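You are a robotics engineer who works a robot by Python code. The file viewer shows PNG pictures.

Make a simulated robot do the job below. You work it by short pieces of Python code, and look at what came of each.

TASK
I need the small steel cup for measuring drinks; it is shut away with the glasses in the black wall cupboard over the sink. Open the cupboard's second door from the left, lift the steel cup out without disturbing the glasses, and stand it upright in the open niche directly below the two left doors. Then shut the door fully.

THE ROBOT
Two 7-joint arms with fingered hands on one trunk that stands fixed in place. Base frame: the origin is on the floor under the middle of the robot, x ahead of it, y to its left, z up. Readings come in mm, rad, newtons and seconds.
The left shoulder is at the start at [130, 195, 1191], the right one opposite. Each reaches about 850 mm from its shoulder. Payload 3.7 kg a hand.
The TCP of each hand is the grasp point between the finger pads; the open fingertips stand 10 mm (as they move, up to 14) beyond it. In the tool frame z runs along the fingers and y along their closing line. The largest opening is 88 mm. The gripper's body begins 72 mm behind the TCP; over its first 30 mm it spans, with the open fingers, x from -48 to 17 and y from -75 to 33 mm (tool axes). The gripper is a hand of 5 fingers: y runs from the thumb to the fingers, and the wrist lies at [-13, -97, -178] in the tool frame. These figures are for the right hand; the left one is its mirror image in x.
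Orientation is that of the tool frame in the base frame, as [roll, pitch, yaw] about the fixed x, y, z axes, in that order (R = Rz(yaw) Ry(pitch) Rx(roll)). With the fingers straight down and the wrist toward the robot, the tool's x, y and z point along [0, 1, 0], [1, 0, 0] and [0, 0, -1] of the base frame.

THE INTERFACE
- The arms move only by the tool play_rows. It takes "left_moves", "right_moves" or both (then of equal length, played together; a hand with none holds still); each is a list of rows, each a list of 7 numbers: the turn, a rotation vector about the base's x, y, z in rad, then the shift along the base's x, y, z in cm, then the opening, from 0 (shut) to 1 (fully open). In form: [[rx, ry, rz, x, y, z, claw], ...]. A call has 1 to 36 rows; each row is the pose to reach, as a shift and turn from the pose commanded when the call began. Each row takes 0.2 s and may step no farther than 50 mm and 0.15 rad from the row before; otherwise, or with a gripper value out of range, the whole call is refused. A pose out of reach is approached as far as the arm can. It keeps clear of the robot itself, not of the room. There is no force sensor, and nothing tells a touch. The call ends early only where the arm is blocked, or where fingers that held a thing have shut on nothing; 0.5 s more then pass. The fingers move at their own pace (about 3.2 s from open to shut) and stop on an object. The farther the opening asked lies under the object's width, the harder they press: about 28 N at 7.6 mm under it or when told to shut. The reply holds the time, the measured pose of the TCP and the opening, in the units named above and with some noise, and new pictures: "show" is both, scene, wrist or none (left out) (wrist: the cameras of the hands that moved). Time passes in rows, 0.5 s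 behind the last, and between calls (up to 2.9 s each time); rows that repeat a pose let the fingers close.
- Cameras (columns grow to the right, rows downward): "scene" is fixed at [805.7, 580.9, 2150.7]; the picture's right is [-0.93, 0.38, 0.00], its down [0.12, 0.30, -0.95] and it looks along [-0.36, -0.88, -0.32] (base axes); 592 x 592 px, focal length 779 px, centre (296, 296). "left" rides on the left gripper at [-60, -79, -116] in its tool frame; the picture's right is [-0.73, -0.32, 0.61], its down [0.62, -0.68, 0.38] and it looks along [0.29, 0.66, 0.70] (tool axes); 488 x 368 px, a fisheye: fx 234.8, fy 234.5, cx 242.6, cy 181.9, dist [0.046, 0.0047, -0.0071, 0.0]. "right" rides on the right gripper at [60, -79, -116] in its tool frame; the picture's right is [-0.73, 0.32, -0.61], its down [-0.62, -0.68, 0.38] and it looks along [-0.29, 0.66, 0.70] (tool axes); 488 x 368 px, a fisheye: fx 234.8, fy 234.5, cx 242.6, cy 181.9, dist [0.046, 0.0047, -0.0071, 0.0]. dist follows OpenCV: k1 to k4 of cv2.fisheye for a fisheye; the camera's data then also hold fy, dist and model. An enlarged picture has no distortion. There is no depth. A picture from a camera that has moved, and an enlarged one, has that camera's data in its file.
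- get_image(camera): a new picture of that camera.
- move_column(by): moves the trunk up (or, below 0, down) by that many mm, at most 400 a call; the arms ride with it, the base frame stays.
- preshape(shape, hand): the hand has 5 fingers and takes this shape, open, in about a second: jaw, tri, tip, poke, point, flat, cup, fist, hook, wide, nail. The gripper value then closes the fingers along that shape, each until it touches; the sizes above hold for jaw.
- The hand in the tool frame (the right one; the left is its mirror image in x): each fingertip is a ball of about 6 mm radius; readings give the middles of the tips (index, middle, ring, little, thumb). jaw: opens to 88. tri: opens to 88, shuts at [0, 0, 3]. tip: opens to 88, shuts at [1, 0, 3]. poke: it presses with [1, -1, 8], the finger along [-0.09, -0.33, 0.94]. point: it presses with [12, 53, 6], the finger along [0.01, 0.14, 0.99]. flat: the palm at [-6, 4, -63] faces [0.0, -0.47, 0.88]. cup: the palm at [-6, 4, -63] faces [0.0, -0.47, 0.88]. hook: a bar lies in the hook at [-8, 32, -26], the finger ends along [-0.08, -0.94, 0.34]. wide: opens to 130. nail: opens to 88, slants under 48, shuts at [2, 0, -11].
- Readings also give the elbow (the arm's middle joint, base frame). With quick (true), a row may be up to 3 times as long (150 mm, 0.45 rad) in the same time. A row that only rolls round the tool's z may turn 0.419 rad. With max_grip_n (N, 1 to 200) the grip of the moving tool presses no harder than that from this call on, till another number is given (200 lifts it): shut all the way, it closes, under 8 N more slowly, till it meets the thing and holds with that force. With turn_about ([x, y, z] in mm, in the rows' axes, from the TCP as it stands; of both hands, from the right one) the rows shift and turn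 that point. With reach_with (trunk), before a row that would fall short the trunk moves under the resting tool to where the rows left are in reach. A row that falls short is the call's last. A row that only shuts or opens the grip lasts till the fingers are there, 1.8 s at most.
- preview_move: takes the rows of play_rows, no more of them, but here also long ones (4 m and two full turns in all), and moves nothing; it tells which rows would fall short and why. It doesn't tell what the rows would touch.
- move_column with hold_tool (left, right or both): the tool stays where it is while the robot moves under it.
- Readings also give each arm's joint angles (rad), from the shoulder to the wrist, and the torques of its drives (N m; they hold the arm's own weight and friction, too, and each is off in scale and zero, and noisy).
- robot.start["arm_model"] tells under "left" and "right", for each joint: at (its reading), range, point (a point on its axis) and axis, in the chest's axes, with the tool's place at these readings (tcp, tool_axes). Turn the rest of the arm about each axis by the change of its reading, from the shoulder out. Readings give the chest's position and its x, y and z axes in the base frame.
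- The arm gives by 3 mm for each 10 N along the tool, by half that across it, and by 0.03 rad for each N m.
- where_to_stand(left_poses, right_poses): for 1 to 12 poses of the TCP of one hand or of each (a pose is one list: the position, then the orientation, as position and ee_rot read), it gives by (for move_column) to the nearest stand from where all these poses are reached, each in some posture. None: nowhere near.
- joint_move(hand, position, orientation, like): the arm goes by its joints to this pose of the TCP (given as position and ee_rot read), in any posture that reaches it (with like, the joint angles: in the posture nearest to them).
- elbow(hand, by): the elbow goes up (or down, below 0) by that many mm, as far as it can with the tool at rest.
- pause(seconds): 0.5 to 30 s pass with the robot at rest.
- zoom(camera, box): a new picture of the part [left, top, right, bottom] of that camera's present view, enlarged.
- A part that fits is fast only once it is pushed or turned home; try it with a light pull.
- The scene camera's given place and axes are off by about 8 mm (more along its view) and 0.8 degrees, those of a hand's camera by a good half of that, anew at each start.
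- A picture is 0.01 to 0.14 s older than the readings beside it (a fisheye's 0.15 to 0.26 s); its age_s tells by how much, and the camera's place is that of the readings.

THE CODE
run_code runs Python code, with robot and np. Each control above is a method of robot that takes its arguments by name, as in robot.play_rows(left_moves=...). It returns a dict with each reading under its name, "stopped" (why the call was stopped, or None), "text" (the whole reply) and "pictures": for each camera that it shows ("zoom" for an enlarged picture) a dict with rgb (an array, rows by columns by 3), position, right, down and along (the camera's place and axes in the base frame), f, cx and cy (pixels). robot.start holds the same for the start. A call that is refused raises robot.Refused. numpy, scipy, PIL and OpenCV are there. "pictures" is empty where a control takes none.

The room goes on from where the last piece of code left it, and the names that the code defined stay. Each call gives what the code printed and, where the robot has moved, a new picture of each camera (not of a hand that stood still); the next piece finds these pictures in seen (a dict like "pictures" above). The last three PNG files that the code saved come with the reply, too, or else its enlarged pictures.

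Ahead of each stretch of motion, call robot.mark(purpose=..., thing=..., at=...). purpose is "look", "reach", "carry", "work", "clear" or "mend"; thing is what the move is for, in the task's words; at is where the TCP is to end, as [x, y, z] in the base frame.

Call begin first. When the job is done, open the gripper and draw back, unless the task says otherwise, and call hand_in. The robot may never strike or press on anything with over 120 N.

Request:
begin()

```text
The code runs in /workdir/runs/start0.
clock: 0.0
left_position: [507.5, 195.7, 1529.4]
left_ee_rot: [-3.141, 0.0, 1.57]
left_grip_width: 87.6
left_shape: jaw
left_fingertips: [[-5.0, 49.0, 1.6], [8.7, 49.6, 2.7], [22.5, 49.7, -0.1], [35.9, 48.5, -16.3], [0.6, -49.9, 0.8]]
left_joint angles: [2.841, 0.503, -1.412, 1.014, 1.672, -2.011, 0.56]
left_joint torques: [10.4, -2.24, 2.59, -1.24, -0.31, 0.38, -0.1]
left_elbow: [290.8, 329.8, 1448.2]
right_position: [217.0, -454.6, 1463.4]
right_ee_rot: [-3.141, -0.001, 1.571]
right_grip_width: 87.5
right_shape: jaw
right_fingertips: [[5.1, 48.9, 2.5], [-9.1, 50.3, 2.6], [-22.1, 49.8, 0.6], [-35.4, 48.9, -16.0], [-0.1, -50.2, 0.9]]
right_joint angles: [1.105, 2.307, 0.143, 1.414, 2.288, -1.969, -0.023]
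right_joint torques: [-3.62, 7.56, 1.98, -1.4, -0.11, 0.58, 0.1]
right_elbow: [-16.2, -436.2, 1363.2]
trunk travel left (down, up): [-211.0, 205.0]
chest position: [111.2, -0.4, 1195.8]
chest axes: [[0.9633, 0.0, -0.2686], [0.0, 1.0, 0.0], [0.2686, 0.0, 0.9633]]
at 0 s; pictures: scene, right, left
```

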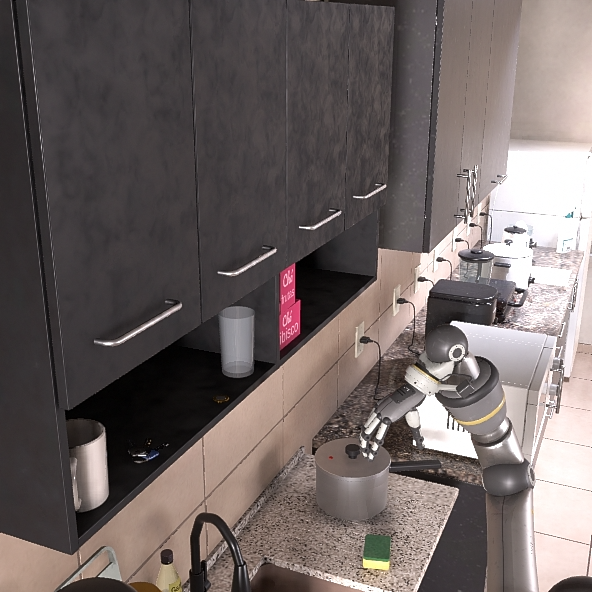

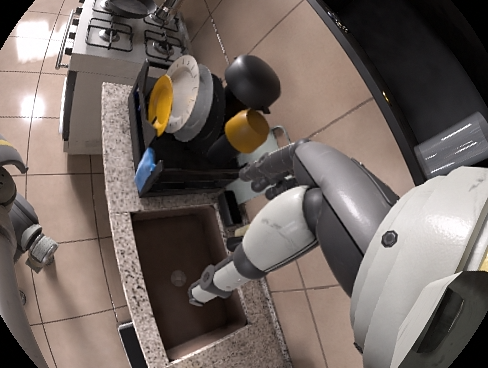

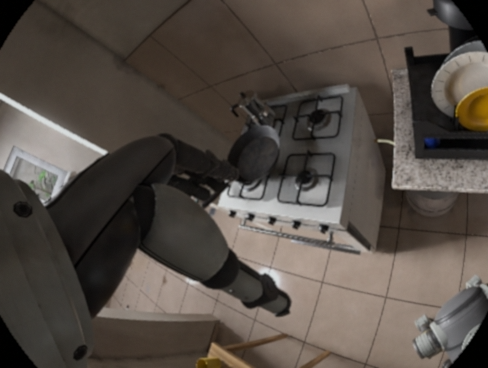

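```python
import json
print(robot.start.keys())
for k,v in robot.start.items():
    if k not in ('pictures','text'):
        print(k, v)
for k,p in robot.start['pictures'].items():
    print(k, {a:(b if a!='rgb' else b.shape) for a,b in p.items()})
from PIL import Image
for k,p in robot.start['pictures'].items():
    im=Image.fromarray(p['rgb']); im=im.resize((im.width*2,im.height*2),Image.LANCZOS); im.save(f's_{k}.png')
```

```text
dict_keys(['stopped', 'text', 'clock', 'left_position', 'left_ee_rot', 'left_grip_width', 'left_shape', 'left_fingertips', 'left_joint angles', 'left_joint torques', 'left_elbow', 'right_position', 'right_ee_rot', 'right_grip_width', 'right_shape', 'right_fingertips', 'right_joint angles', 'right_joint torques', 'right_elbow', 'trunk travel left (down, up)', 'chest position', 'chest axes', 'pictures', 'arm_model'])
stopped None
clock 0.0
left_position [507.5, 195.7, 1529.4]
left_ee_rot [-3.141, 0.0, 1.57]
left_grip_width 87.6
left_shape jaw
left_fingertips [[-5.0, 49.0, 1.6], [8.7, 49.6, 2.7], [22.5, 49.7, -0.1], [35.9, 48.5, -16.3], [0.6, -49.9, 0.8]]
left_joint angles [2.841, 0.503, -1.412, 1.014, 1.672, -2.011, 0.56]
left_joint torques [10.4, -2.24, 2.59, -1.24, -0.31, 0.38, -0.1]
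left_elbow [290.8, 329.8, 1448.2]
right_position [217.0, -454.6, 1463.4]
right_ee_rot [-3.141, -0.001, 1.571]
right_grip_width 87.5
right_shape jaw
right_fingertips [[5.1, 48.9, 2.5], [-9.1, 50.3, 2.6], [-22.1, 49.8, 0.6], [-35.4, 48.9, -16.0], [-0.1, -50.2, 0.9]]
right_joint angles [1.105, 2.307, 0.143, 1.414, 2.288, -1.969, -0.023]
right_joint torques [-3.62, 7.56, 1.98, -1.4, -0.11, 0.58, 0.1]
right_elbow [-16.2, -436.2, 1363.2]
trunk travel left (down, up) [-211.0, 205.0]
chest position [111.2, -0.4, 1195.8]
chest axes [[0.9633, 0.0, -0.2686], [0.0, 1.0, 0.0], [0.2686, 0.0, 0.9633]]
arm_model {'left': {'at': [2.84122, 0.50231, -1.41215, 1.01421, 1.67272, -2.0101, 0.55973], 'range': [[-1.15192, 2.96706], [-0.40143, 2.56563], [-2.56563, 2.56563], [0.03491, 2.51327], [-2.86234, 2.86234], [-2.00713, 2.00713], [-3.00197, 3.00197]], 'point': [[20.0, 125.0, 0.0], [20.0, 195.0, 0.0], [45.9, 243.1, 83.6], [106.0, 329.3, 293.7], [125.4, 308.0, 392.3], [152.2, 207.6, 573.6], [195.8, 207.6, 540.1]], 'axis': [[0.0, -1.0, 0.0], [-0.9552, 0.0, 0.2958], [-0.2593, -0.4814, -0.8372], [0.9657, -0.1384, -0.2195], [-0.1283, 0.4805, -0.8675], [-0.3226, -0.8474, -0.4217], [-0.7942, 0.0, 0.6076]], 'slides': [False, False, False, False, False, False, False], 'tcp': [293.2, 195.0, 428.3], 'tool_axes': [[0.0, 1.0, 0.0], [0.9633, 0.0, 0.2686], [0.2686, 0.0, -0.9633]]}, 'right': {'at': [1.10532, 2.30663, 0.14294, 1.41459, 2.289, -1.96803, -0.02217], 'range': [[-1.15192, 2.96706], [-0.40143, 2.56563], [-2.56563, 2.56563], [0.03491, 2.51327], [-2.86234, 2.86234], [-2.00713, 2.00713], [-3.00197, 3.00197]], 'point': [[20.0, -125.0, 0.0], [20.0, -195.0, 0.0], [-39.9, -269.0, 30.1], [-169.1, -438.8, 128.2], [-163.7, -463.3, 227.9], [-111.0, -467.7, 430.0], [-67.3, -467.7, 396.6]], 'axis': [[0.0, -1.0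, 0.0], [-0.4489, 0.0, -0.8936], [-0.5998, -0.7412, 0.3013], [-0.7195, 0.6644, 0.2021], [0.2524, -0.0209, 0.9674], [-0.0137, -0.9997, -0.018], [0.7945, 0.0, -0.6073]], 'slides': [False, False, False, False, False, False, False], 'tcp': [30.2, -455.0, 284.8], 'tool_axes': [[0.0003, 1.0, 0.0004], [0.9631, -0.0004, 0.269], [0.269, 0.0003, -0.9631]]}}
scene {'position': array([ 805.7,  580.9, 2150.7]), 'right': array([-0.9256,  0.3785,  0.    ]), 'down': array([ 0.1223,  0.299 , -0.9464]), 'along': array([-0.3582, -0.876 , -0.323 ]), 'f': 779.1, 'cx': 296.0, 'cy': 296.0, 'age_s': 0.071, 'rgb': (592, 592, 3)}
right {'position': array([ 136.7, -395.1, 1578.8]), 'right': array([ 0.3229, -0.7259,  0.6074]), 'down': array([-0.6814, -0.6237, -0.383 ]), 'along': array([ 0.6568, -0.2901, -0.696 ]), 'f': 234.8, 'cx': 242.6, 'cy': 181.9, 'fy': 234.5, 'dist': array([ 0.046 ,  0.0047, -0.0071,  0.    ]), 'model': 'fisheye', 'age_s': 0.219, 'rgb': (368, 488, 3)}
left {'position': array([ 429.6,  134.7, 1645.9]), 'right': array([-0.3227, -0.7261, -0.6073]), 'down': array([-0.6817,  0.6233, -0.3832]), 'along': array([ 0.6567,  0.2903, -0.696 ]), 'f': 234.8, 'cx': 242.6, 'cy': 181.9, 'fy': 234.5, 'dist': array([ 0.046 ,  0.0047, -0.0071,  0.    ]), 'model': 'fisheye', 'age_s': 0.18, 'rgb': (368, 488, 3)}
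at 0 s; pictures: s_scene.png, s_right.png, s_left.png
```

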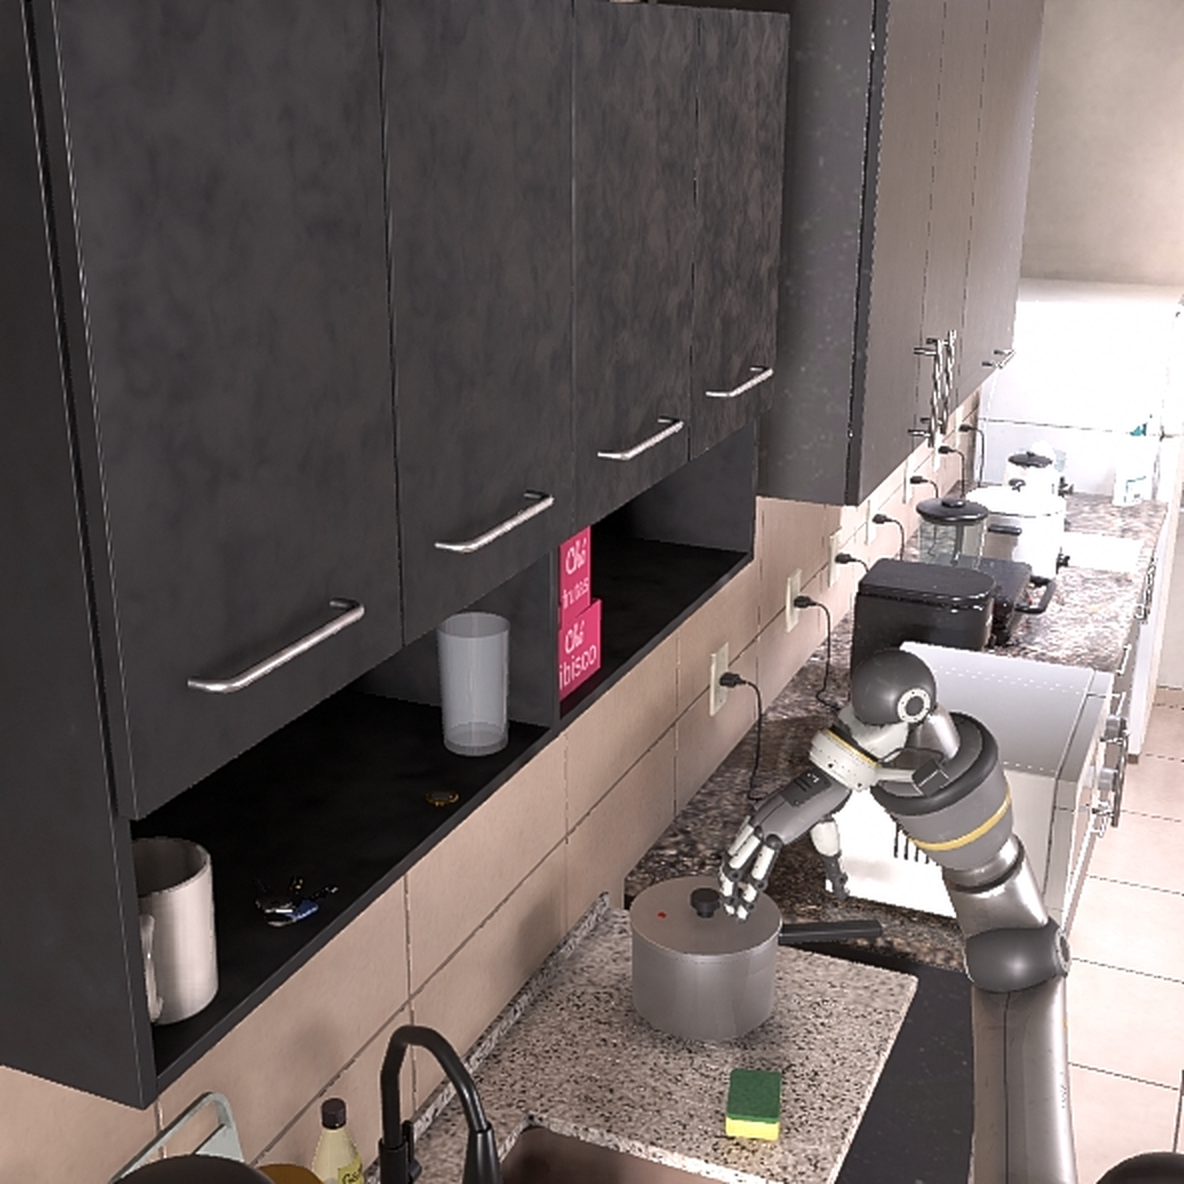

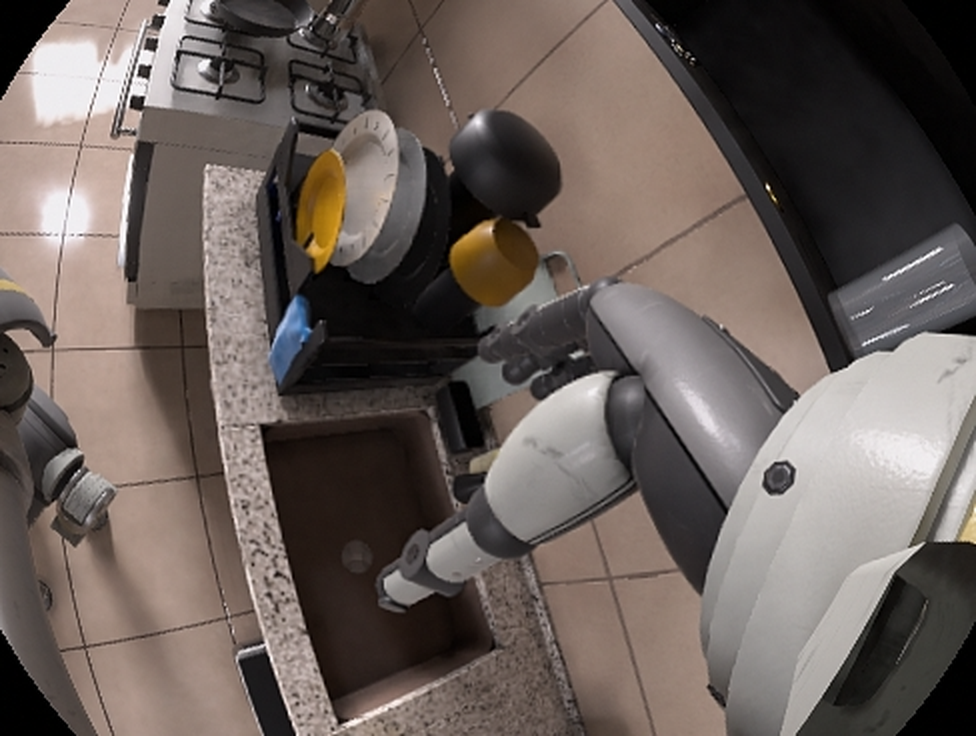

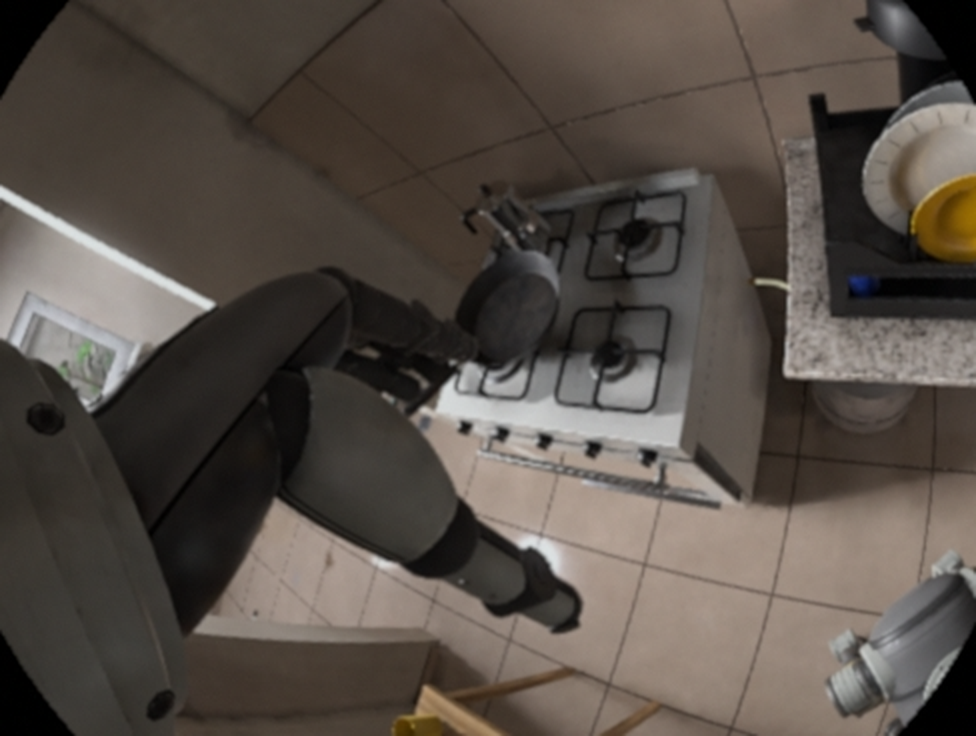

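```python
import cv2
from scipy.spatial.transform import Rotation as Rot
from scipy.optimize import least_squares
from PIL import ImageDraw
np.set_printoptions(precision=3,suppress=True,linewidth=160)
def ray(p,u,v):
    if p.get('model')=='fisheye':
        K=np.array([[p['f'],0,p['cx']],[0,p['fy'],p['cy']],[0,0,1.]])
        x=(u-p['cx'])/p['f']; y=(v-p['cy'])/p['fy']; td=np.hypot(x,y); k=p['dist']; t=td
        for i in range(30):
            t-= (t*(1+k[0]*t**2+k[1]*t**4+k[2]*t**6+k[3]*t**8)-td)/(1+3*k[0]*t**2+5*k[1]*t**4+7*k[2]*t**6+9*k[3]*t**8)
        d=np.array([np.sin(t)*x/td,np.sin(t)*y/td,np.cos(t)])
    else:
        d=np.array([(u-p['cx'])/p['f'],(v-p['cy'])/p.get('fy',p['f']),1.])
    w=d[0]*np.array(p['right'])+d[1]*np.array(p['down'])+d[2]*np.array(p['along'])
    return np.array(p['position'],float), w/np.linalg.norm(w)
def proj(p,X):
    X=np.atleast_2d(np.array(X,float))-p['position']
    c=np.stack([X@p['right'],X@p['down'],X@p['along']],1)
    if p.get('model')=='fisheye':
        r=np.hypot(c[:,0],c[:,1])+1e-9; t=np.arctan2(r,c[:,2]); k=p['dist']
        td=t*(1+k[0]*t**2+k[1]*t**4+k[2]*t**6+k[3]*t**8)
        return np.stack([p['cx']+p['f']*td*c[:,0]/r,p['cy']+p['fy']*td*c[:,1]/r],1)
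    return np.stack([p['cx']+p['f']*c[:,0]/c[:,2],p['cy']+p.get('fy',p['f'])*c[:,1]/c[:,2]],1)
def tri(rays):
    A=np.zeros((3,3));b=np.zeros(3)
    for o,d in rays:
        M=np.eye(3)-np.outer(d,d);A+=M;b+=M@o
    X=np.linalg.solve(A,b)
    return X,[np.linalg.norm(np.cross(X-o,d)) for o,d in rays]
def save(p,name,s=1,gamma=1.0):
    a=p['rgb'] if isinstance(p,dict) else p
    a=(255*(a/255.)**gamma).astype(np.uint8)
    im=Image.fromarray(a)
    if s!=1: im=im.resize((int(im.width*s),int(im.height*s)),Image.LANCZOS)
    im.save(name); return im
def Z(cam,box):
    return robot.zoom(camera=cam,box=box)['pictures']['zoom']
S0=robot.start['pictures']
z1=Z('scene',[190,210,310,330]); z2=Z('scene',[40,280,320,560]); z3=Z('right',[300,0,488,188])
for z in (z1,z2,z3): print({a:(b if a!='rgb' else b.shape) for a,b in z.items()})
save(z1,'a.png',1.5,0.7);save(z2,'b.png',1.5,0.6);save(z3,'c.png',1.5,0.6)
```

```text
{'position': array([ 805.7,  580.9, 2150.7]), 'right': array([-0.926,  0.379,  0.   ]), 'down': array([ 0.122,  0.299, -0.946]), 'along': array([-0.358, -0.876, -0.323]), 'f': 3843.5, 'cx': 522.9, 'cy': 424.3, 'age_s': 0.071, 'rgb': (592, 592, 3)}
{'position': array([ 805.7,  580.9, 2150.7]), 'right': array([-0.926,  0.379,  0.   ]), 'down': array([ 0.122,  0.299, -0.946]), 'along': array([-0.358, -0.876, -0.323]), 'f': 1647.2, 'cx': 541.3, 'cy': 33.8, 'age_s': 0.071, 'rgb': (592, 592, 3)}
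{'position': array([ 136.7, -395.1, 1578.8]), 'right': array([ 0.323, -0.726,  0.607]), 'down': array([-0.681, -0.624, -0.383]), 'along': array([ 0.657, -0.29 , -0.696]), 'f': 223.5, 'cx': 8.4, 'cy': 479.2, 'age_s': 0.219, 'rgb': (488, 488, 3)}
at 0 s; pictures: a.png, b.png, c.png
```

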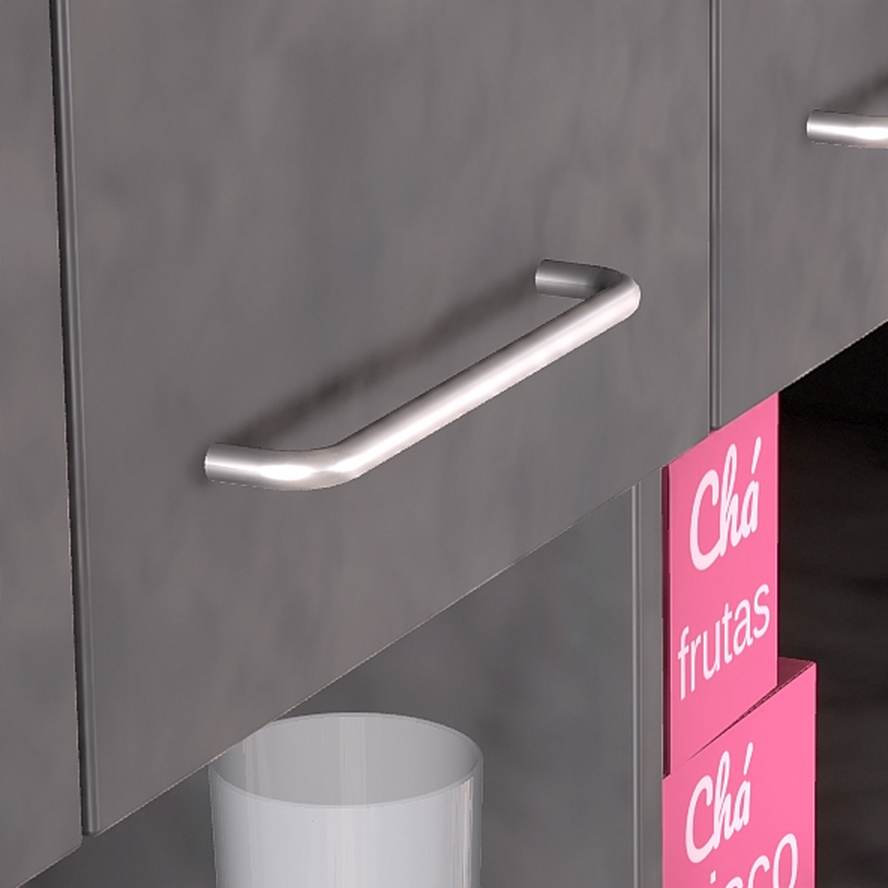

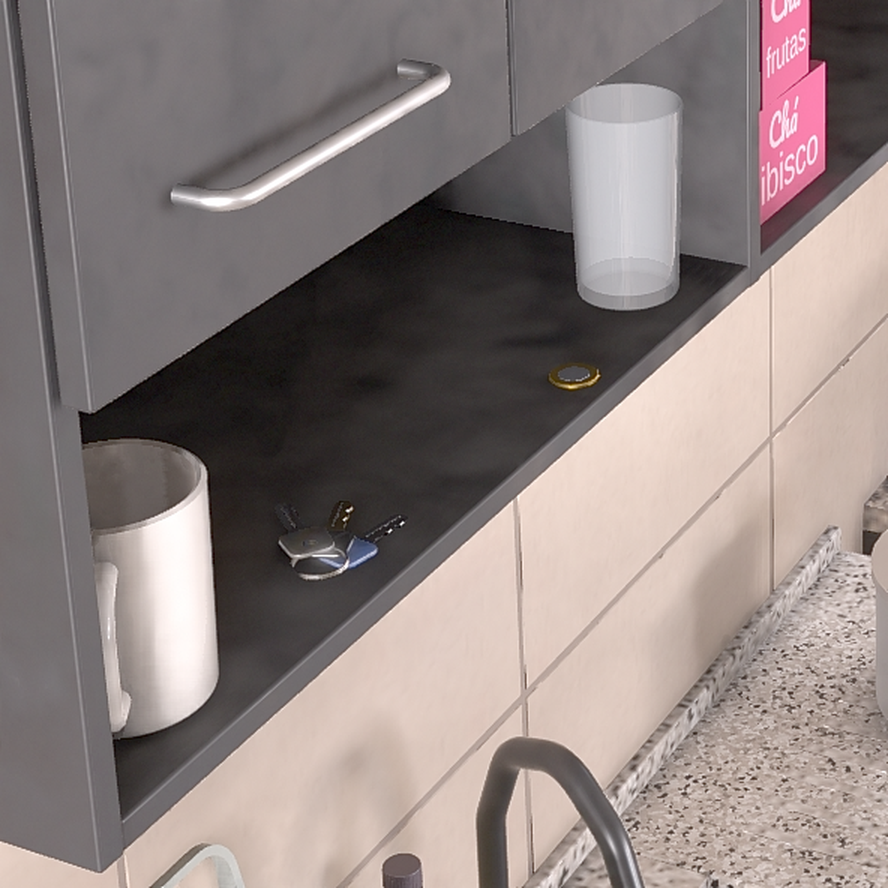

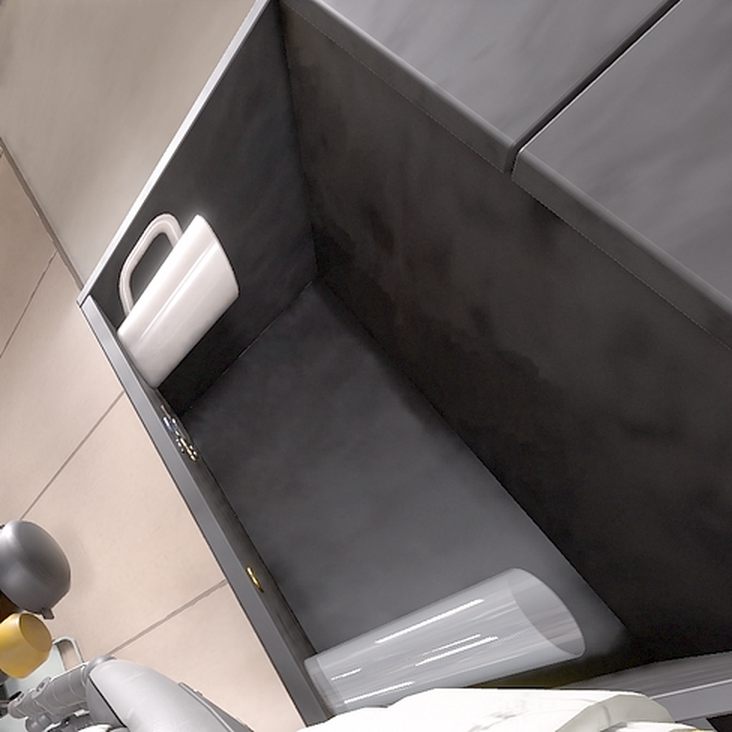

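```python
def R_(p,u,v,s=1.5): return ray(p,u/s,v/s)
for n,(a,b) in dict(coin=((574,374),(255,578)),gap=((512,135),(515,149)),corner=((103,871),(78,303)),glasstop=((625,102),(543,612)),mugtop=((130,487),(217,255)),keys=((335,550),(180,432))).items():
    print(n,tri([R_(z2,*a),R_(z3,*b)]))
print(proj(S0['scene'],[217.0, -454.6, 1463.4])*2)
z4=Z('right',[390,0,488,98]); z5=Z('right',[400,60,488,148]); z6=Z('left',[340,0,488,148])
for z in (z4,z5,z6): print({a:(b if a!='rgb' else b.shape) for a,b in z.items()})
save(z4,'a.png',1.5,0.7);save(z5,'b.png',1.5,0.6);save(z6,'c.png',1.5,0.6)
```

```text
coin (array([ 475.597, -558.408, 1558.525]), [np.float64(8.307334460334221), np.float64(8.307334460333985)])
gap (array([ 534.567, -452.982, 1738.381]), [np.float64(9.514582265264643), np.float64(9.514582265264925)])
corner (array([ 755.566, -261.743, 1540.647]), [np.float64(2.951574755921405), np.float64(2.951574755921614)])
glasstop (array([ 417.528, -653.298, 1668.883]), [np.float64(11.589408894690056), np.float64(11.589408894689846)])
mugtop (array([ 723.99 , -354.958, 1650.281]), [np.float64(5.295123866652159), np.float64(5.29512386665233)])
keys (array([ 627.969, -438.078, 1558.145]), [np.float64(2.494121976482633), np.float64(2.4941219764822553)])
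[[769.876 904.634]]
{'position': array([ 136.7, -395.1, 1578.8]), 'right': array([ 0.323, -0.726,  0.607]), 'down': array([-0.681, -0.624, -0.383]), 'along': array([ 0.657, -0.29 , -0.696]), 'f': 283.4, 'cx': -120.0, 'cy': 607.6, 'age_s': 0.219, 'rgb': (488, 488, 3)}
{'position': array([ 136.7, -395.1, 1578.8]), 'right': array([ 0.323, -0.726,  0.607]), 'down': array([-0.681, -0.624, -0.383]), 'along': array([ 0.657, -0.29 , -0.696]), 'f': 473.1, 'cx': -367.9, 'cy': 496.3, 'age_s': 0.219, 'rgb': (488, 488, 3)}
{'position': array([ 429.6,  134.7, 1645.9]), 'right': array([-0.323, -0.726, -0.607]), 'down': array([-0.682,  0.623, -0.383]), 'along': array([ 0.657,  0.29 , -0.696]), 'f': 245.0, 'cx': -37.6, 'cy': 525.2, 'age_s': 0.18, 'rgb': (488, 488, 3)}
at 0 s; pictures: a.png, b.png, c.png
```

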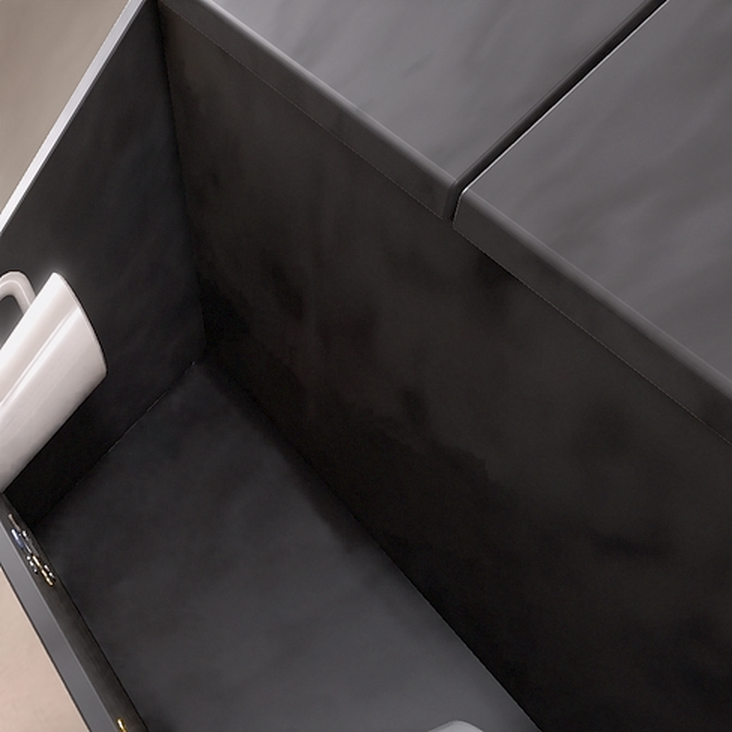

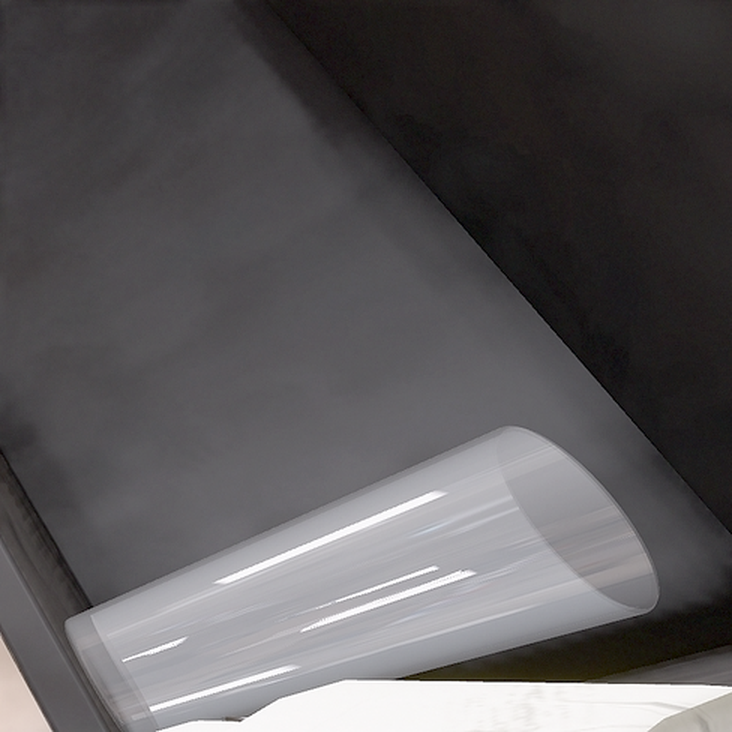

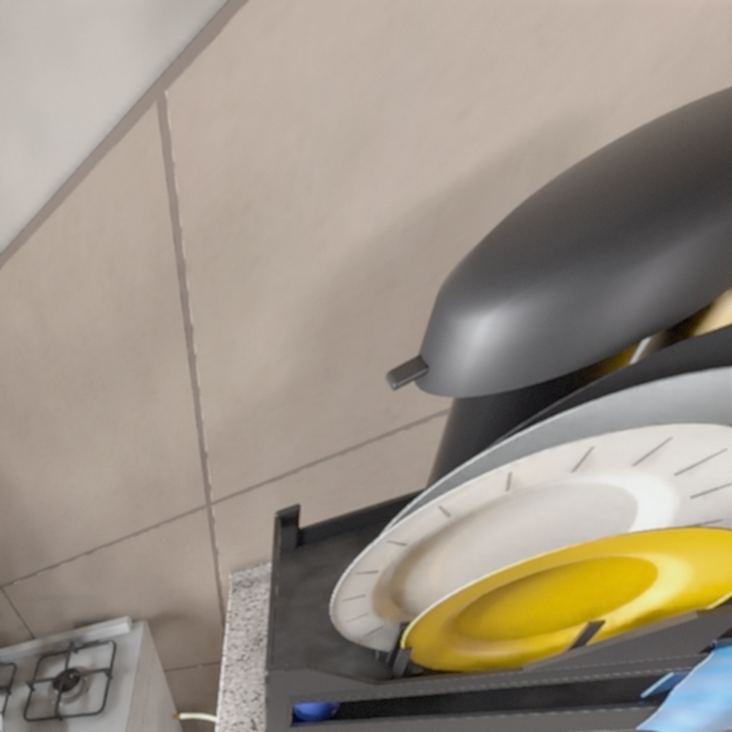

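```python
z7=Z('scene',[345,375,445,475]); z8=Z('scene',[270,160,410,300]); z9=Z('scene',[170,0,410,240])
save(z7,'a.png',1.5,0.9);save(z8,'b.png',1.5,0.6);save(z9,'c.png',1.5,0.6)
def pose(r,h):
    return np.array(r[h+'_position'],float), Rot.from_euler('xyz',r[h+'_ee_rot']).as_matrix()
p,R=pose(robot.start,'right')
print(proj(z7,p+np.array(robot.start['right_fingertips'])@R.T)*1.5)
```

```text
[[140.013 760.734]
 [100.147 726.963]
 [ 72.78  685.273]
 [ 48.636 576.923]
 [580.384 640.52 ]]
at 0 s; pictures: a.png, b.png, c.png
```

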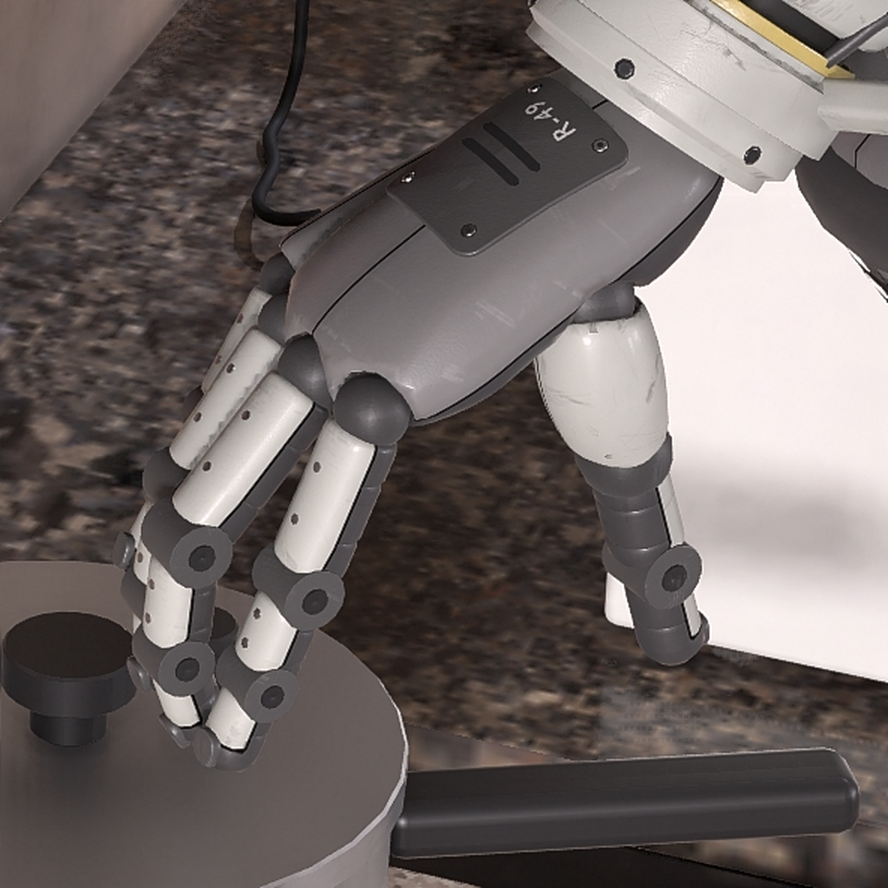

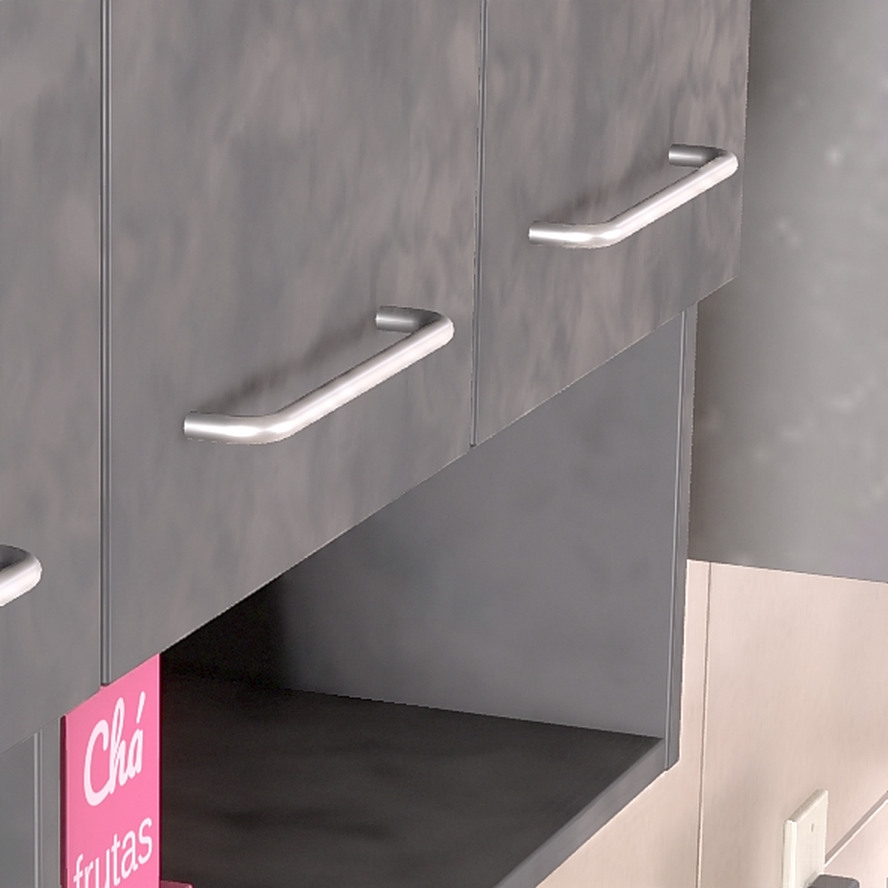

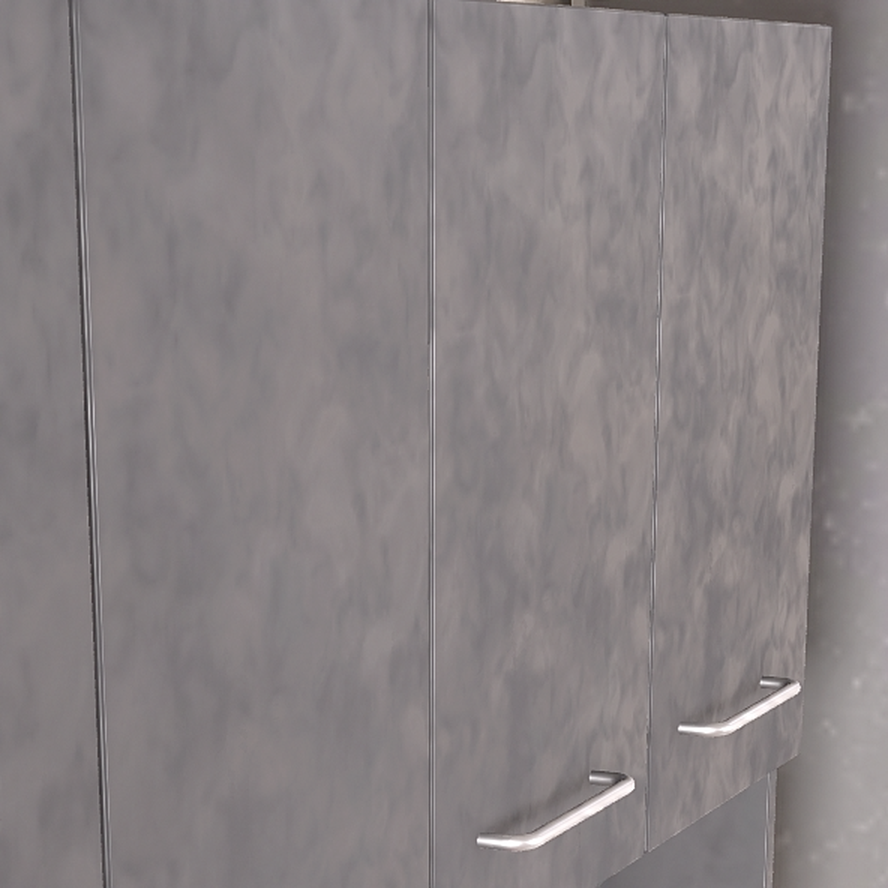

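```python
def corr(p,c):
    # c: 3 rot (cam axes), 3 shift (cam axes)
    A=np.stack([p['right'],p['down'],p['along']],1).astype(float)
    U,_,Vt=np.linalg.svd(A);A=U@Vt
    B=A@Rot.from_rotvec(c[:3]).as_matrix()
    q=dict(p); q['position']=np.array(p['position'])+A@c[3:]; q['right'],q['down'],q['along']=B.T
    return q
names=['ox','oy','oz','yaw','W','hl','hz','H','nz','t','D','ceil']
x0=dict(ox=535,oy=-453,oz=1738,yaw=-0.78,W=300,hl=160,hz=60,H=500,nz=-180,t=18,D=300,ceil=0)
def frame(m):
    n=np.array([np.cos(m['yaw']),np.sin(m['yaw']),0]); a=np.array([n[1],-n[0],0])
    return np.array([m['ox'],m['oy'],m['oz']]),np.stack([a,n,[0,0,1]],1)
obs=[] # (cam, pic, uv, fn(m)->local pt, sigma px, freeaxis)
def add(cam,pic,uv,fn,free=None,s=1.5,sig=None): obs.append((cam,pic,np.array(uv)/s,fn,free,sig))
def foot(i,sg): return lambda m:[(i-1.5)*m['W']+sg*m['hl']/2,0,m['hz']]
add('s',z1,(208,463),foot(2,-1));add('s',z1,(538,277),foot(2,1))
add('s',z1,(97,835),lambda m:[2,0,0]);add('s',z1,(709,433),lambda m:[m['W']-2,0,0])
add('s',z2,(91,412),lambda m:[-m['W']+2,0,0]);add('s',z2,(173,194),foot(1,-1));add('s',z2,(399,68),foot(1,1))
add('s',z2,(103,871),lambda m:[-m['W'],m['t'],m['nz']-15]);add('s',z2,(121,822),lambda m:[-m['W']+15,m['t'],m['nz']]);add('s',z2,(748,267),lambda m:[m['W']-8,m['t'],m['nz']],0)
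add('s',z8,(186,425),foot(3,-1));add('s',z8,(378,318),foot(3,1));add('s',z8,(531,233),foot(4,-1));add('s',z8,(671,155),foot(4,1))
add('s',z8,(473,446),lambda m:[2*m['W'],0,0]);add('s',z8,(738,277),lambda m:[3*m['W']-2,0,0])
add('s',z9,(666,14),lambda m:[2*m['W'],0,m['H']]);add('s',z9,(831,26),lambda m:[3*m['W']-2,0,m['H']])
add('s',z9,(75,0),lambda m:[0,0,400],2);add('s',z9,(430,0),lambda m:[m['W'],0,400],2)
add('r',z4,(458,188),lambda m:[0,0,0]);add('r',z4,(657,0),lambda m:[0,0,100],2);add('r',z4,(732,392),lambda m:[100,0,0],0);add('r',z4,(207,0),lambda m:[-200,0,0],0)
add('r',z3,(78,303),lambda m:[-m['W'],m['t'],m['nz']-15]);add('r',z3,(90,295),lambda m:[-m['W']+15,m['t'],m['nz']])
add('r',z3,(317,278),lambda m:[-m['W']+15,m['D'],m['ceil']]);add('r',z3,(183,417),lambda m:[-m['W']+15,m['D'],m['nz']]);add('r',z3,(600,609),lambda m:[200,m['D'],m['ceil']],0)
add('r',z3,(307,726),lambda m:[200,m['t'],m['nz']-15],0)
pR,RR=pose(robot.start,'right')
wobs=[('s',z7,np.array([232,742])/1.5,pR+RR@[5,49,2]),('s',z7,np.array([670,632])/1.5,pR+RR@[0,-50,1])]
pairs=[(('s',z2,np.array((574,374))/1.5),('r',z3,np.array((255,578))/1.5))]
def unpack(x):
    m=dict(zip(names,x[:len(names)])); c=x[len(names):].reshape(3,6); return m,dict(s=c[0],r=c[1],l=c[2])
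def res(x):
    m,C=unpack(x);O,F=frame(m);r=[]
    for cam,pic,uv,fn,free,sig in obs:
        q=corr(pic,C[cam]);o,d=ray(q,*uv);X=O+F@np.array(fn(m),float)
        sg=sig or (0.7 if cam=='s' else 1.2)
        if free is None: r+=list(np.cross(X-o,d)/sg)
        else:
            nn=np.cross(F[:,free],d);r.append((X-o)@nn/np.linalg.norm(nn)/sg)
    for cam,pic,uv,X in wobs:
        o,d=ray(corr(pic,C[cam]),*uv);r+=list(np.cross(X-o,d)/1.5)
    for a,b in pairs:
        o,d=ray(corr(a[1],C[a[0]]),*a[2]);o2,d2=ray(corr(b[1],C[b[0]]),*b[2]);nn=np.cross(d,d2);r.append((o-o2)@nn/np.linalg.norm(nn)/1.)
    r+=list(C['s'][:3]/0.01)+list(C['s'][3:]/[6,6,10])
    for k in 'rl': r+=list(C[k][:3]/0.006)+list(C[k][3:]/3.5)
    r.append((m['ceil']-0)/3)
    return np.array(r)
def fit():
    global M,CC,O,F,sol
    sol=least_squares(res,np.r_[[x0[k] for k in names],np.zeros(18)],x_scale='jac')
    M,CC=unpack(sol.x);O,F=frame(M)
    sd=np.sqrt(np.diag(np.linalg.inv(sol.jac.T@sol.jac)))
    print({k:(round(float(v),3),round(float(s),3)) for (k,v),s in zip(M.items(),sd)});print(CC);print(np.sqrt(np.mean(sol.fun**2)),np.abs(sol.fun).max())
fit(); print(sol.fun.round(1))
```

```text
{'ox': (547.108, 2.472), 'oy': (-450.305, 3.477), 'oz': (1736.705, 2.293), 'yaw': (-0.793, 0.004), 'W': (283.359, 2.253), 'hl': (146.423, 1.504), 'hz': (56.087, 0.599), 'H': (430.182, 3.344), 'nz': (-179.364, 1.535), 't': (10.291, 0.748), 'D': (262.163, 3.253), 'ceil': (-3.245, 1.267)}
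{'s': array([-0.014, -0.01 , -0.016, -3.475, -3.851, 40.689]), 'r': array([-0.005, -0.   , -0.005,  5.402, -4.715, -3.444]), 'l': array([0., 0., 0., 0., 0., 0.])}
2.3702146224833283 7.9409848998696075
[ 0.5 -2.2  6.2  0.3 -2.1  6.6  0.5  3.1 -7.9 -0.2  2.4 -6.9  1.5  2.4 -4.9  0.  -2.9  7.   0.  -2.5  6.7 -1.8  1.4 -1.7  1.6 -0.5  0.6 -0.6 -1.9  0.4  1.4
 -1.2 -0.1  2.4 -0.6 -0.5  3.2  0.1 -1.   4.3 -0.2  2.  -6.6  2.3 -0.2 -4.3 -0.6  0.3 -0.7  0.6 -0.3  1.7  4.6  2.2 -0.1 -0.7 -0.1  0.1 -0.3 -1.3 -0.2  0.5
 -1.3 -0.4  1.9  0.1 -0.  -0.6 -0.1 -0.1 -1.3  0.4  1.1 -0.2  0.5  0.5 -1.1  0.5 -0.8  0.7  1.3 -1.4 -1.  -1.6 -0.6 -0.6  4.1 -0.9 -0.1 -0.9  1.5 -1.3 -1.
  0.   0.   0.   0.   0.   0.  -1.1]
at 0 s; pictures: none, as the robot has not moved
```

```python
names=['ox','oy','oz','yaw','W','W1','W3','W4','hl','hz','H','nz','t','D','ceil','h1','h2','h3','h4','L']
x0.update(W=285,W1=285,W3=285,W4=285,h1=-142,h2=142,h3=427,h4=712,L=-285)
obs=[]
def foot(i,sg): return lambda m:[m['h%d'%i]+sg*m['hl']/2,0,m['hz']]
add('s',z1,(208,463),foot(2,-1));add('s',z1,(538,277),foot(2,1))
add('s',z1,(97,835),lambda m:[2,0,0]);add('s',z1,(709,433),lambda m:[m['W']-2,0,0])
add('s',z2,(91,412),lambda m:[-m['W1']+2,0,0]);add('s',z2,(173,194),foot(1,-1));add('s',z2,(399,68),foot(1,1))
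add('s',z2,(103,871),lambda m:[m['L'],m['t'],m['nz']-15]);add('s',z2,(121,822),lambda m:[m['L']+15,m['t'],m['nz']]);add('s',z2,(748,267),lambda m:[m['W']-8,m['t'],m['nz']],0)
add('s',z8,(186,425),foot(3,-1));add('s',z8,(378,318),foot(3,1));add('s',z8,(531,233),foot(4,-1));add('s',z8,(671,155),foot(4,1))
add('s',z8,(473,446),lambda m:[m['W']+m['W3'],0,0]);add('s',z8,(738,277),lambda m:[m['W']+m['W3']+m['W4']-2,0,0])
add('s',z9,(666,14),lambda m:[m['W']+m['W3'],0,m['H']]);add('s',z9,(831,26),lambda m:[m['W']+m['W3']+m['W4']-2,0,m['H']])
add('s',z9,(75,0),lambda m:[0,0,400],2);add('s',z9,(430,0),lambda m:[m['W'],0,400],2)
add('r',z4,(458,188),lambda m:[0,0,0]);add('r',z4,(657,0),lambda m:[0,0,100],2);add('r',z4,(732,392),lambda m:[100,0,0],0);add('r',z4,(207,0),lambda m:[-200,0,0],0)
add('r',z3,(78,303),lambda m:[m['L'],m['t'],m['nz']-15]);add('r',z3,(90,295),lambda m:[m['L']+15,m['t'],m['nz']])
add('r',z3,(317,278),lambda m:[m['L']+15,m['D'],m['ceil']]);add('r',z3,(183,417),lambda m:[m['L']+15,m['D'],m['nz']]);add('r',z3,(600,609),lambda m:[200,m['D'],m['ceil']],0)
add('r',z3,(307,726),lambda m:[200,m['t'],m['nz']-15],0)
fit(); print(sol.fun.round(1))
def L(X): return (np.array(X,float)-O)@F
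def Wd(x): return O+np.array(x,float)@F.T
for k in ['left_position','right_position','left_elbow','right_elbow','chest position']: print(k,L(robot.start[k]))
print(L([130,195,1191]),L([130,-195,1191]),L(S0['scene']['position']))
```

```text
{'ox': (546.264, 2.551), 'oy': (-454.956, 3.519), 'oz': (1742.064, 2.303), 'yaw': (-0.788, 0.004), 'W': (294.553, 3.123), 'W1': (297.761, 2.619), 'W3': (296.757, 3.715), 'W4': (292.645, 4.23), 'hl': (150.338, 1.71), 'hz': (62.418, 0.668), 'H': (447.147, 3.734), 'nz': (-185.121, 1.65), 't': (17.62, 0.992), 'D': (279.698, 3.527), 'ceil': (-1.548, 1.293), 'h1': (-166.136, 1.766), 'h2': (125.231, 1.802), 'h3': (426.722, 4.484), 'h4': (718.138, 7.85), 'L': (-296.404, 2.416)}
{'s': array([-0.005, -0.012, -0.008, -3.624, -0.745,  6.29 ]), 'r': array([-0.007, -0.001, -0.003,  5.933,  1.419, -9.509]), 'l': array([0., 0., 0., 0., 0., 0.])}
0.6003568018559017 2.716937696943824
[ 0.3 -0.  -0.1 -0.1  0.   0.   0.6 -0.1 -0.  -0.5  0.1  0.2  0.   0.  -0.  -0.2 -0.   0.1 -0.2  0.   0.1 -1.2  0.8 -1.   1.7 -0.8  0.9  0.2 -0.1  0.   0.
 -0.   0.   0.   0.1 -0.  -0.1  0.1 -0.1 -0.1 -0.8  0.3  0.   0.5 -0.2 -0.3  0.1 -0.   0.5 -0.1  0.1 -0.1  0.5 -0.1 -0.   0.1  0.  -0.1  0.1 -0.1 -0.1  0.1
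 -1.  -0.2  1.2  0.3  0.  -0.3 -0.2 -0.1 -1.9  0.4  0.6 -0.4  0.4 -0.1 -0.2  0.7 -0.7  0.4  1.5 -0.5 -1.2 -0.8 -0.6 -0.1  0.6 -1.2 -0.1 -0.6  1.7  0.4 -2.7
  0.   0.   0.   0.   0.   0.  -0.5]
left_position [-431.201 -488.795 -212.664]
right_position [ 233.275 -232.374 -278.664]
left_elbow [-372.047 -736.671 -293.864]
right_elbow [ 385.697 -409.824 -378.864]
chest position [ -11.886 -629.095 -546.264]
[-162.972 -754.426 -551.064] [ 111.968 -477.824 -551.064] [-914.25  -551.77   408.636]
at 0 s; pictures: none, as the robot has not moved
```

```python
def hit(cam,pic,uv,axis,val,s=1.5):
    o,d=ray(corr(pic,CC[cam]),uv[0]/s,uv[1]/s);o=L(o);d=d@F
    return o+d*(val-o[axis])/d[axis]
for uv in [(400,432),(500,374),(600,315),(208,463),(538,277),(639,296)]: print(hit('s',z1,uv,2,M['hz']))
print('dia',hit('s',z1,(215,444),0,55)[2]-hit('s',z1,(215,482),0,55)[2])
for nme,uv in dict(coin=(574,378),keys=(335,555),keysR=(405,520),keysB=(283,507),glass=(628,285),mug=(135,690)).items(): print(nme,hit('s',z2,uv,2,M['nz']))
def Rz(t): return Rot.from_rotvec([0,0,t]).as_matrix()
def toolR(x=None,y=None,z=None):
    # axes in cupboard frame -> base rotation
    z=np.array(z,float);z/=np.linalg.norm(z)
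    if y is not None:
        y=np.array(y,float);y-=z*(y@z);y/=np.linalg.norm(y);x=np.cross(y,z)
    else:
        x=np.array(x,float);x-=z*(x@z);x/=np.linalg.norm(x);y=np.cross(z,x)
    return F@np.stack([x,y,z],1)
def P6(p,R): return [float(v) for v in list(p)+list(Rot.from_matrix(R).as_euler('xyz'))]
hinge=np.array([290,9,0.])
def doorpose(th,g=(115,-27,62)):
    return Wd(hinge+Rz(th)@(np.array(g)-hinge)), Rz(th)@toolR(y=[0,0,1],z=[0,1,0])
ps=[P6(*doorpose(np.radians(t))) for t in (0,30,60,95)]
print(robot.where_to_stand(right_poses=ps)['text'])
for c in [(60,60,70),(150,100,70),(150,200,70),(240,100,70)]:
    for zz in ([0,1,0],[-0.6,0.8,0],[-0.5,0.7,-0.4]):
        print(c,zz,robot.where_to_stand(right_poses=ps+[P6(Wd(c),toolR(x=[0,0,1],z=zz)),P6(Wd([0,60,-130]),toolR(x=[0,0,1],z=zz))])['text'])
```

```text
[ 83.925 -25.685  62.418]
[129.345 -25.795  62.418]
[178.63  -25.573  62.418]
[49.443 -0.475 62.418]
[200.636   0.144  62.418]
[195.87  -26.857  62.418]
dia 8.016439445482149
coin [ 118.423   40.697 -185.121]
keys [ -84.24    53.792 -185.121]
keysR [ -44.098   41.692 -185.121]
keysB [ -57.376  101.352 -185.121]
glass [ 234.552   69.571 -185.121]
mug [-209.498   68.446 -185.121]
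by: None
solution.py:74: UserWarning: Gimbal lock detected. Setting third angle to zero since it is not possible to uniquely determine all angles.
(60, 60, 70) [0, 1, 0] by: None
(60, 60, 70) [-0.6, 0.8, 0] by: None
(60, 60, 70) [-0.5, 0.7, -0.4] by: None
(150, 100, 70) [0, 1, 0] by: None
(150, 100, 70) [-0.6, 0.8, 0] by: None
(150, 100, 70) [-0.5, 0.7, -0.4] by: None
(150, 200, 70) [0, 1, 0] by: None
(150, 200, 70) [-0.6, 0.8, 0] by: None
(150, 200, 70) [-0.5, 0.7, -0.4] by: None
(240, 100, 70) [0, 1, 0] by: None
(240, 100, 70) [-0.6, 0.8, 0] by: None
(240, 100, 70) [-0.5, 0.7, -0.4] by: None
at 0 s; pictures: scene
```

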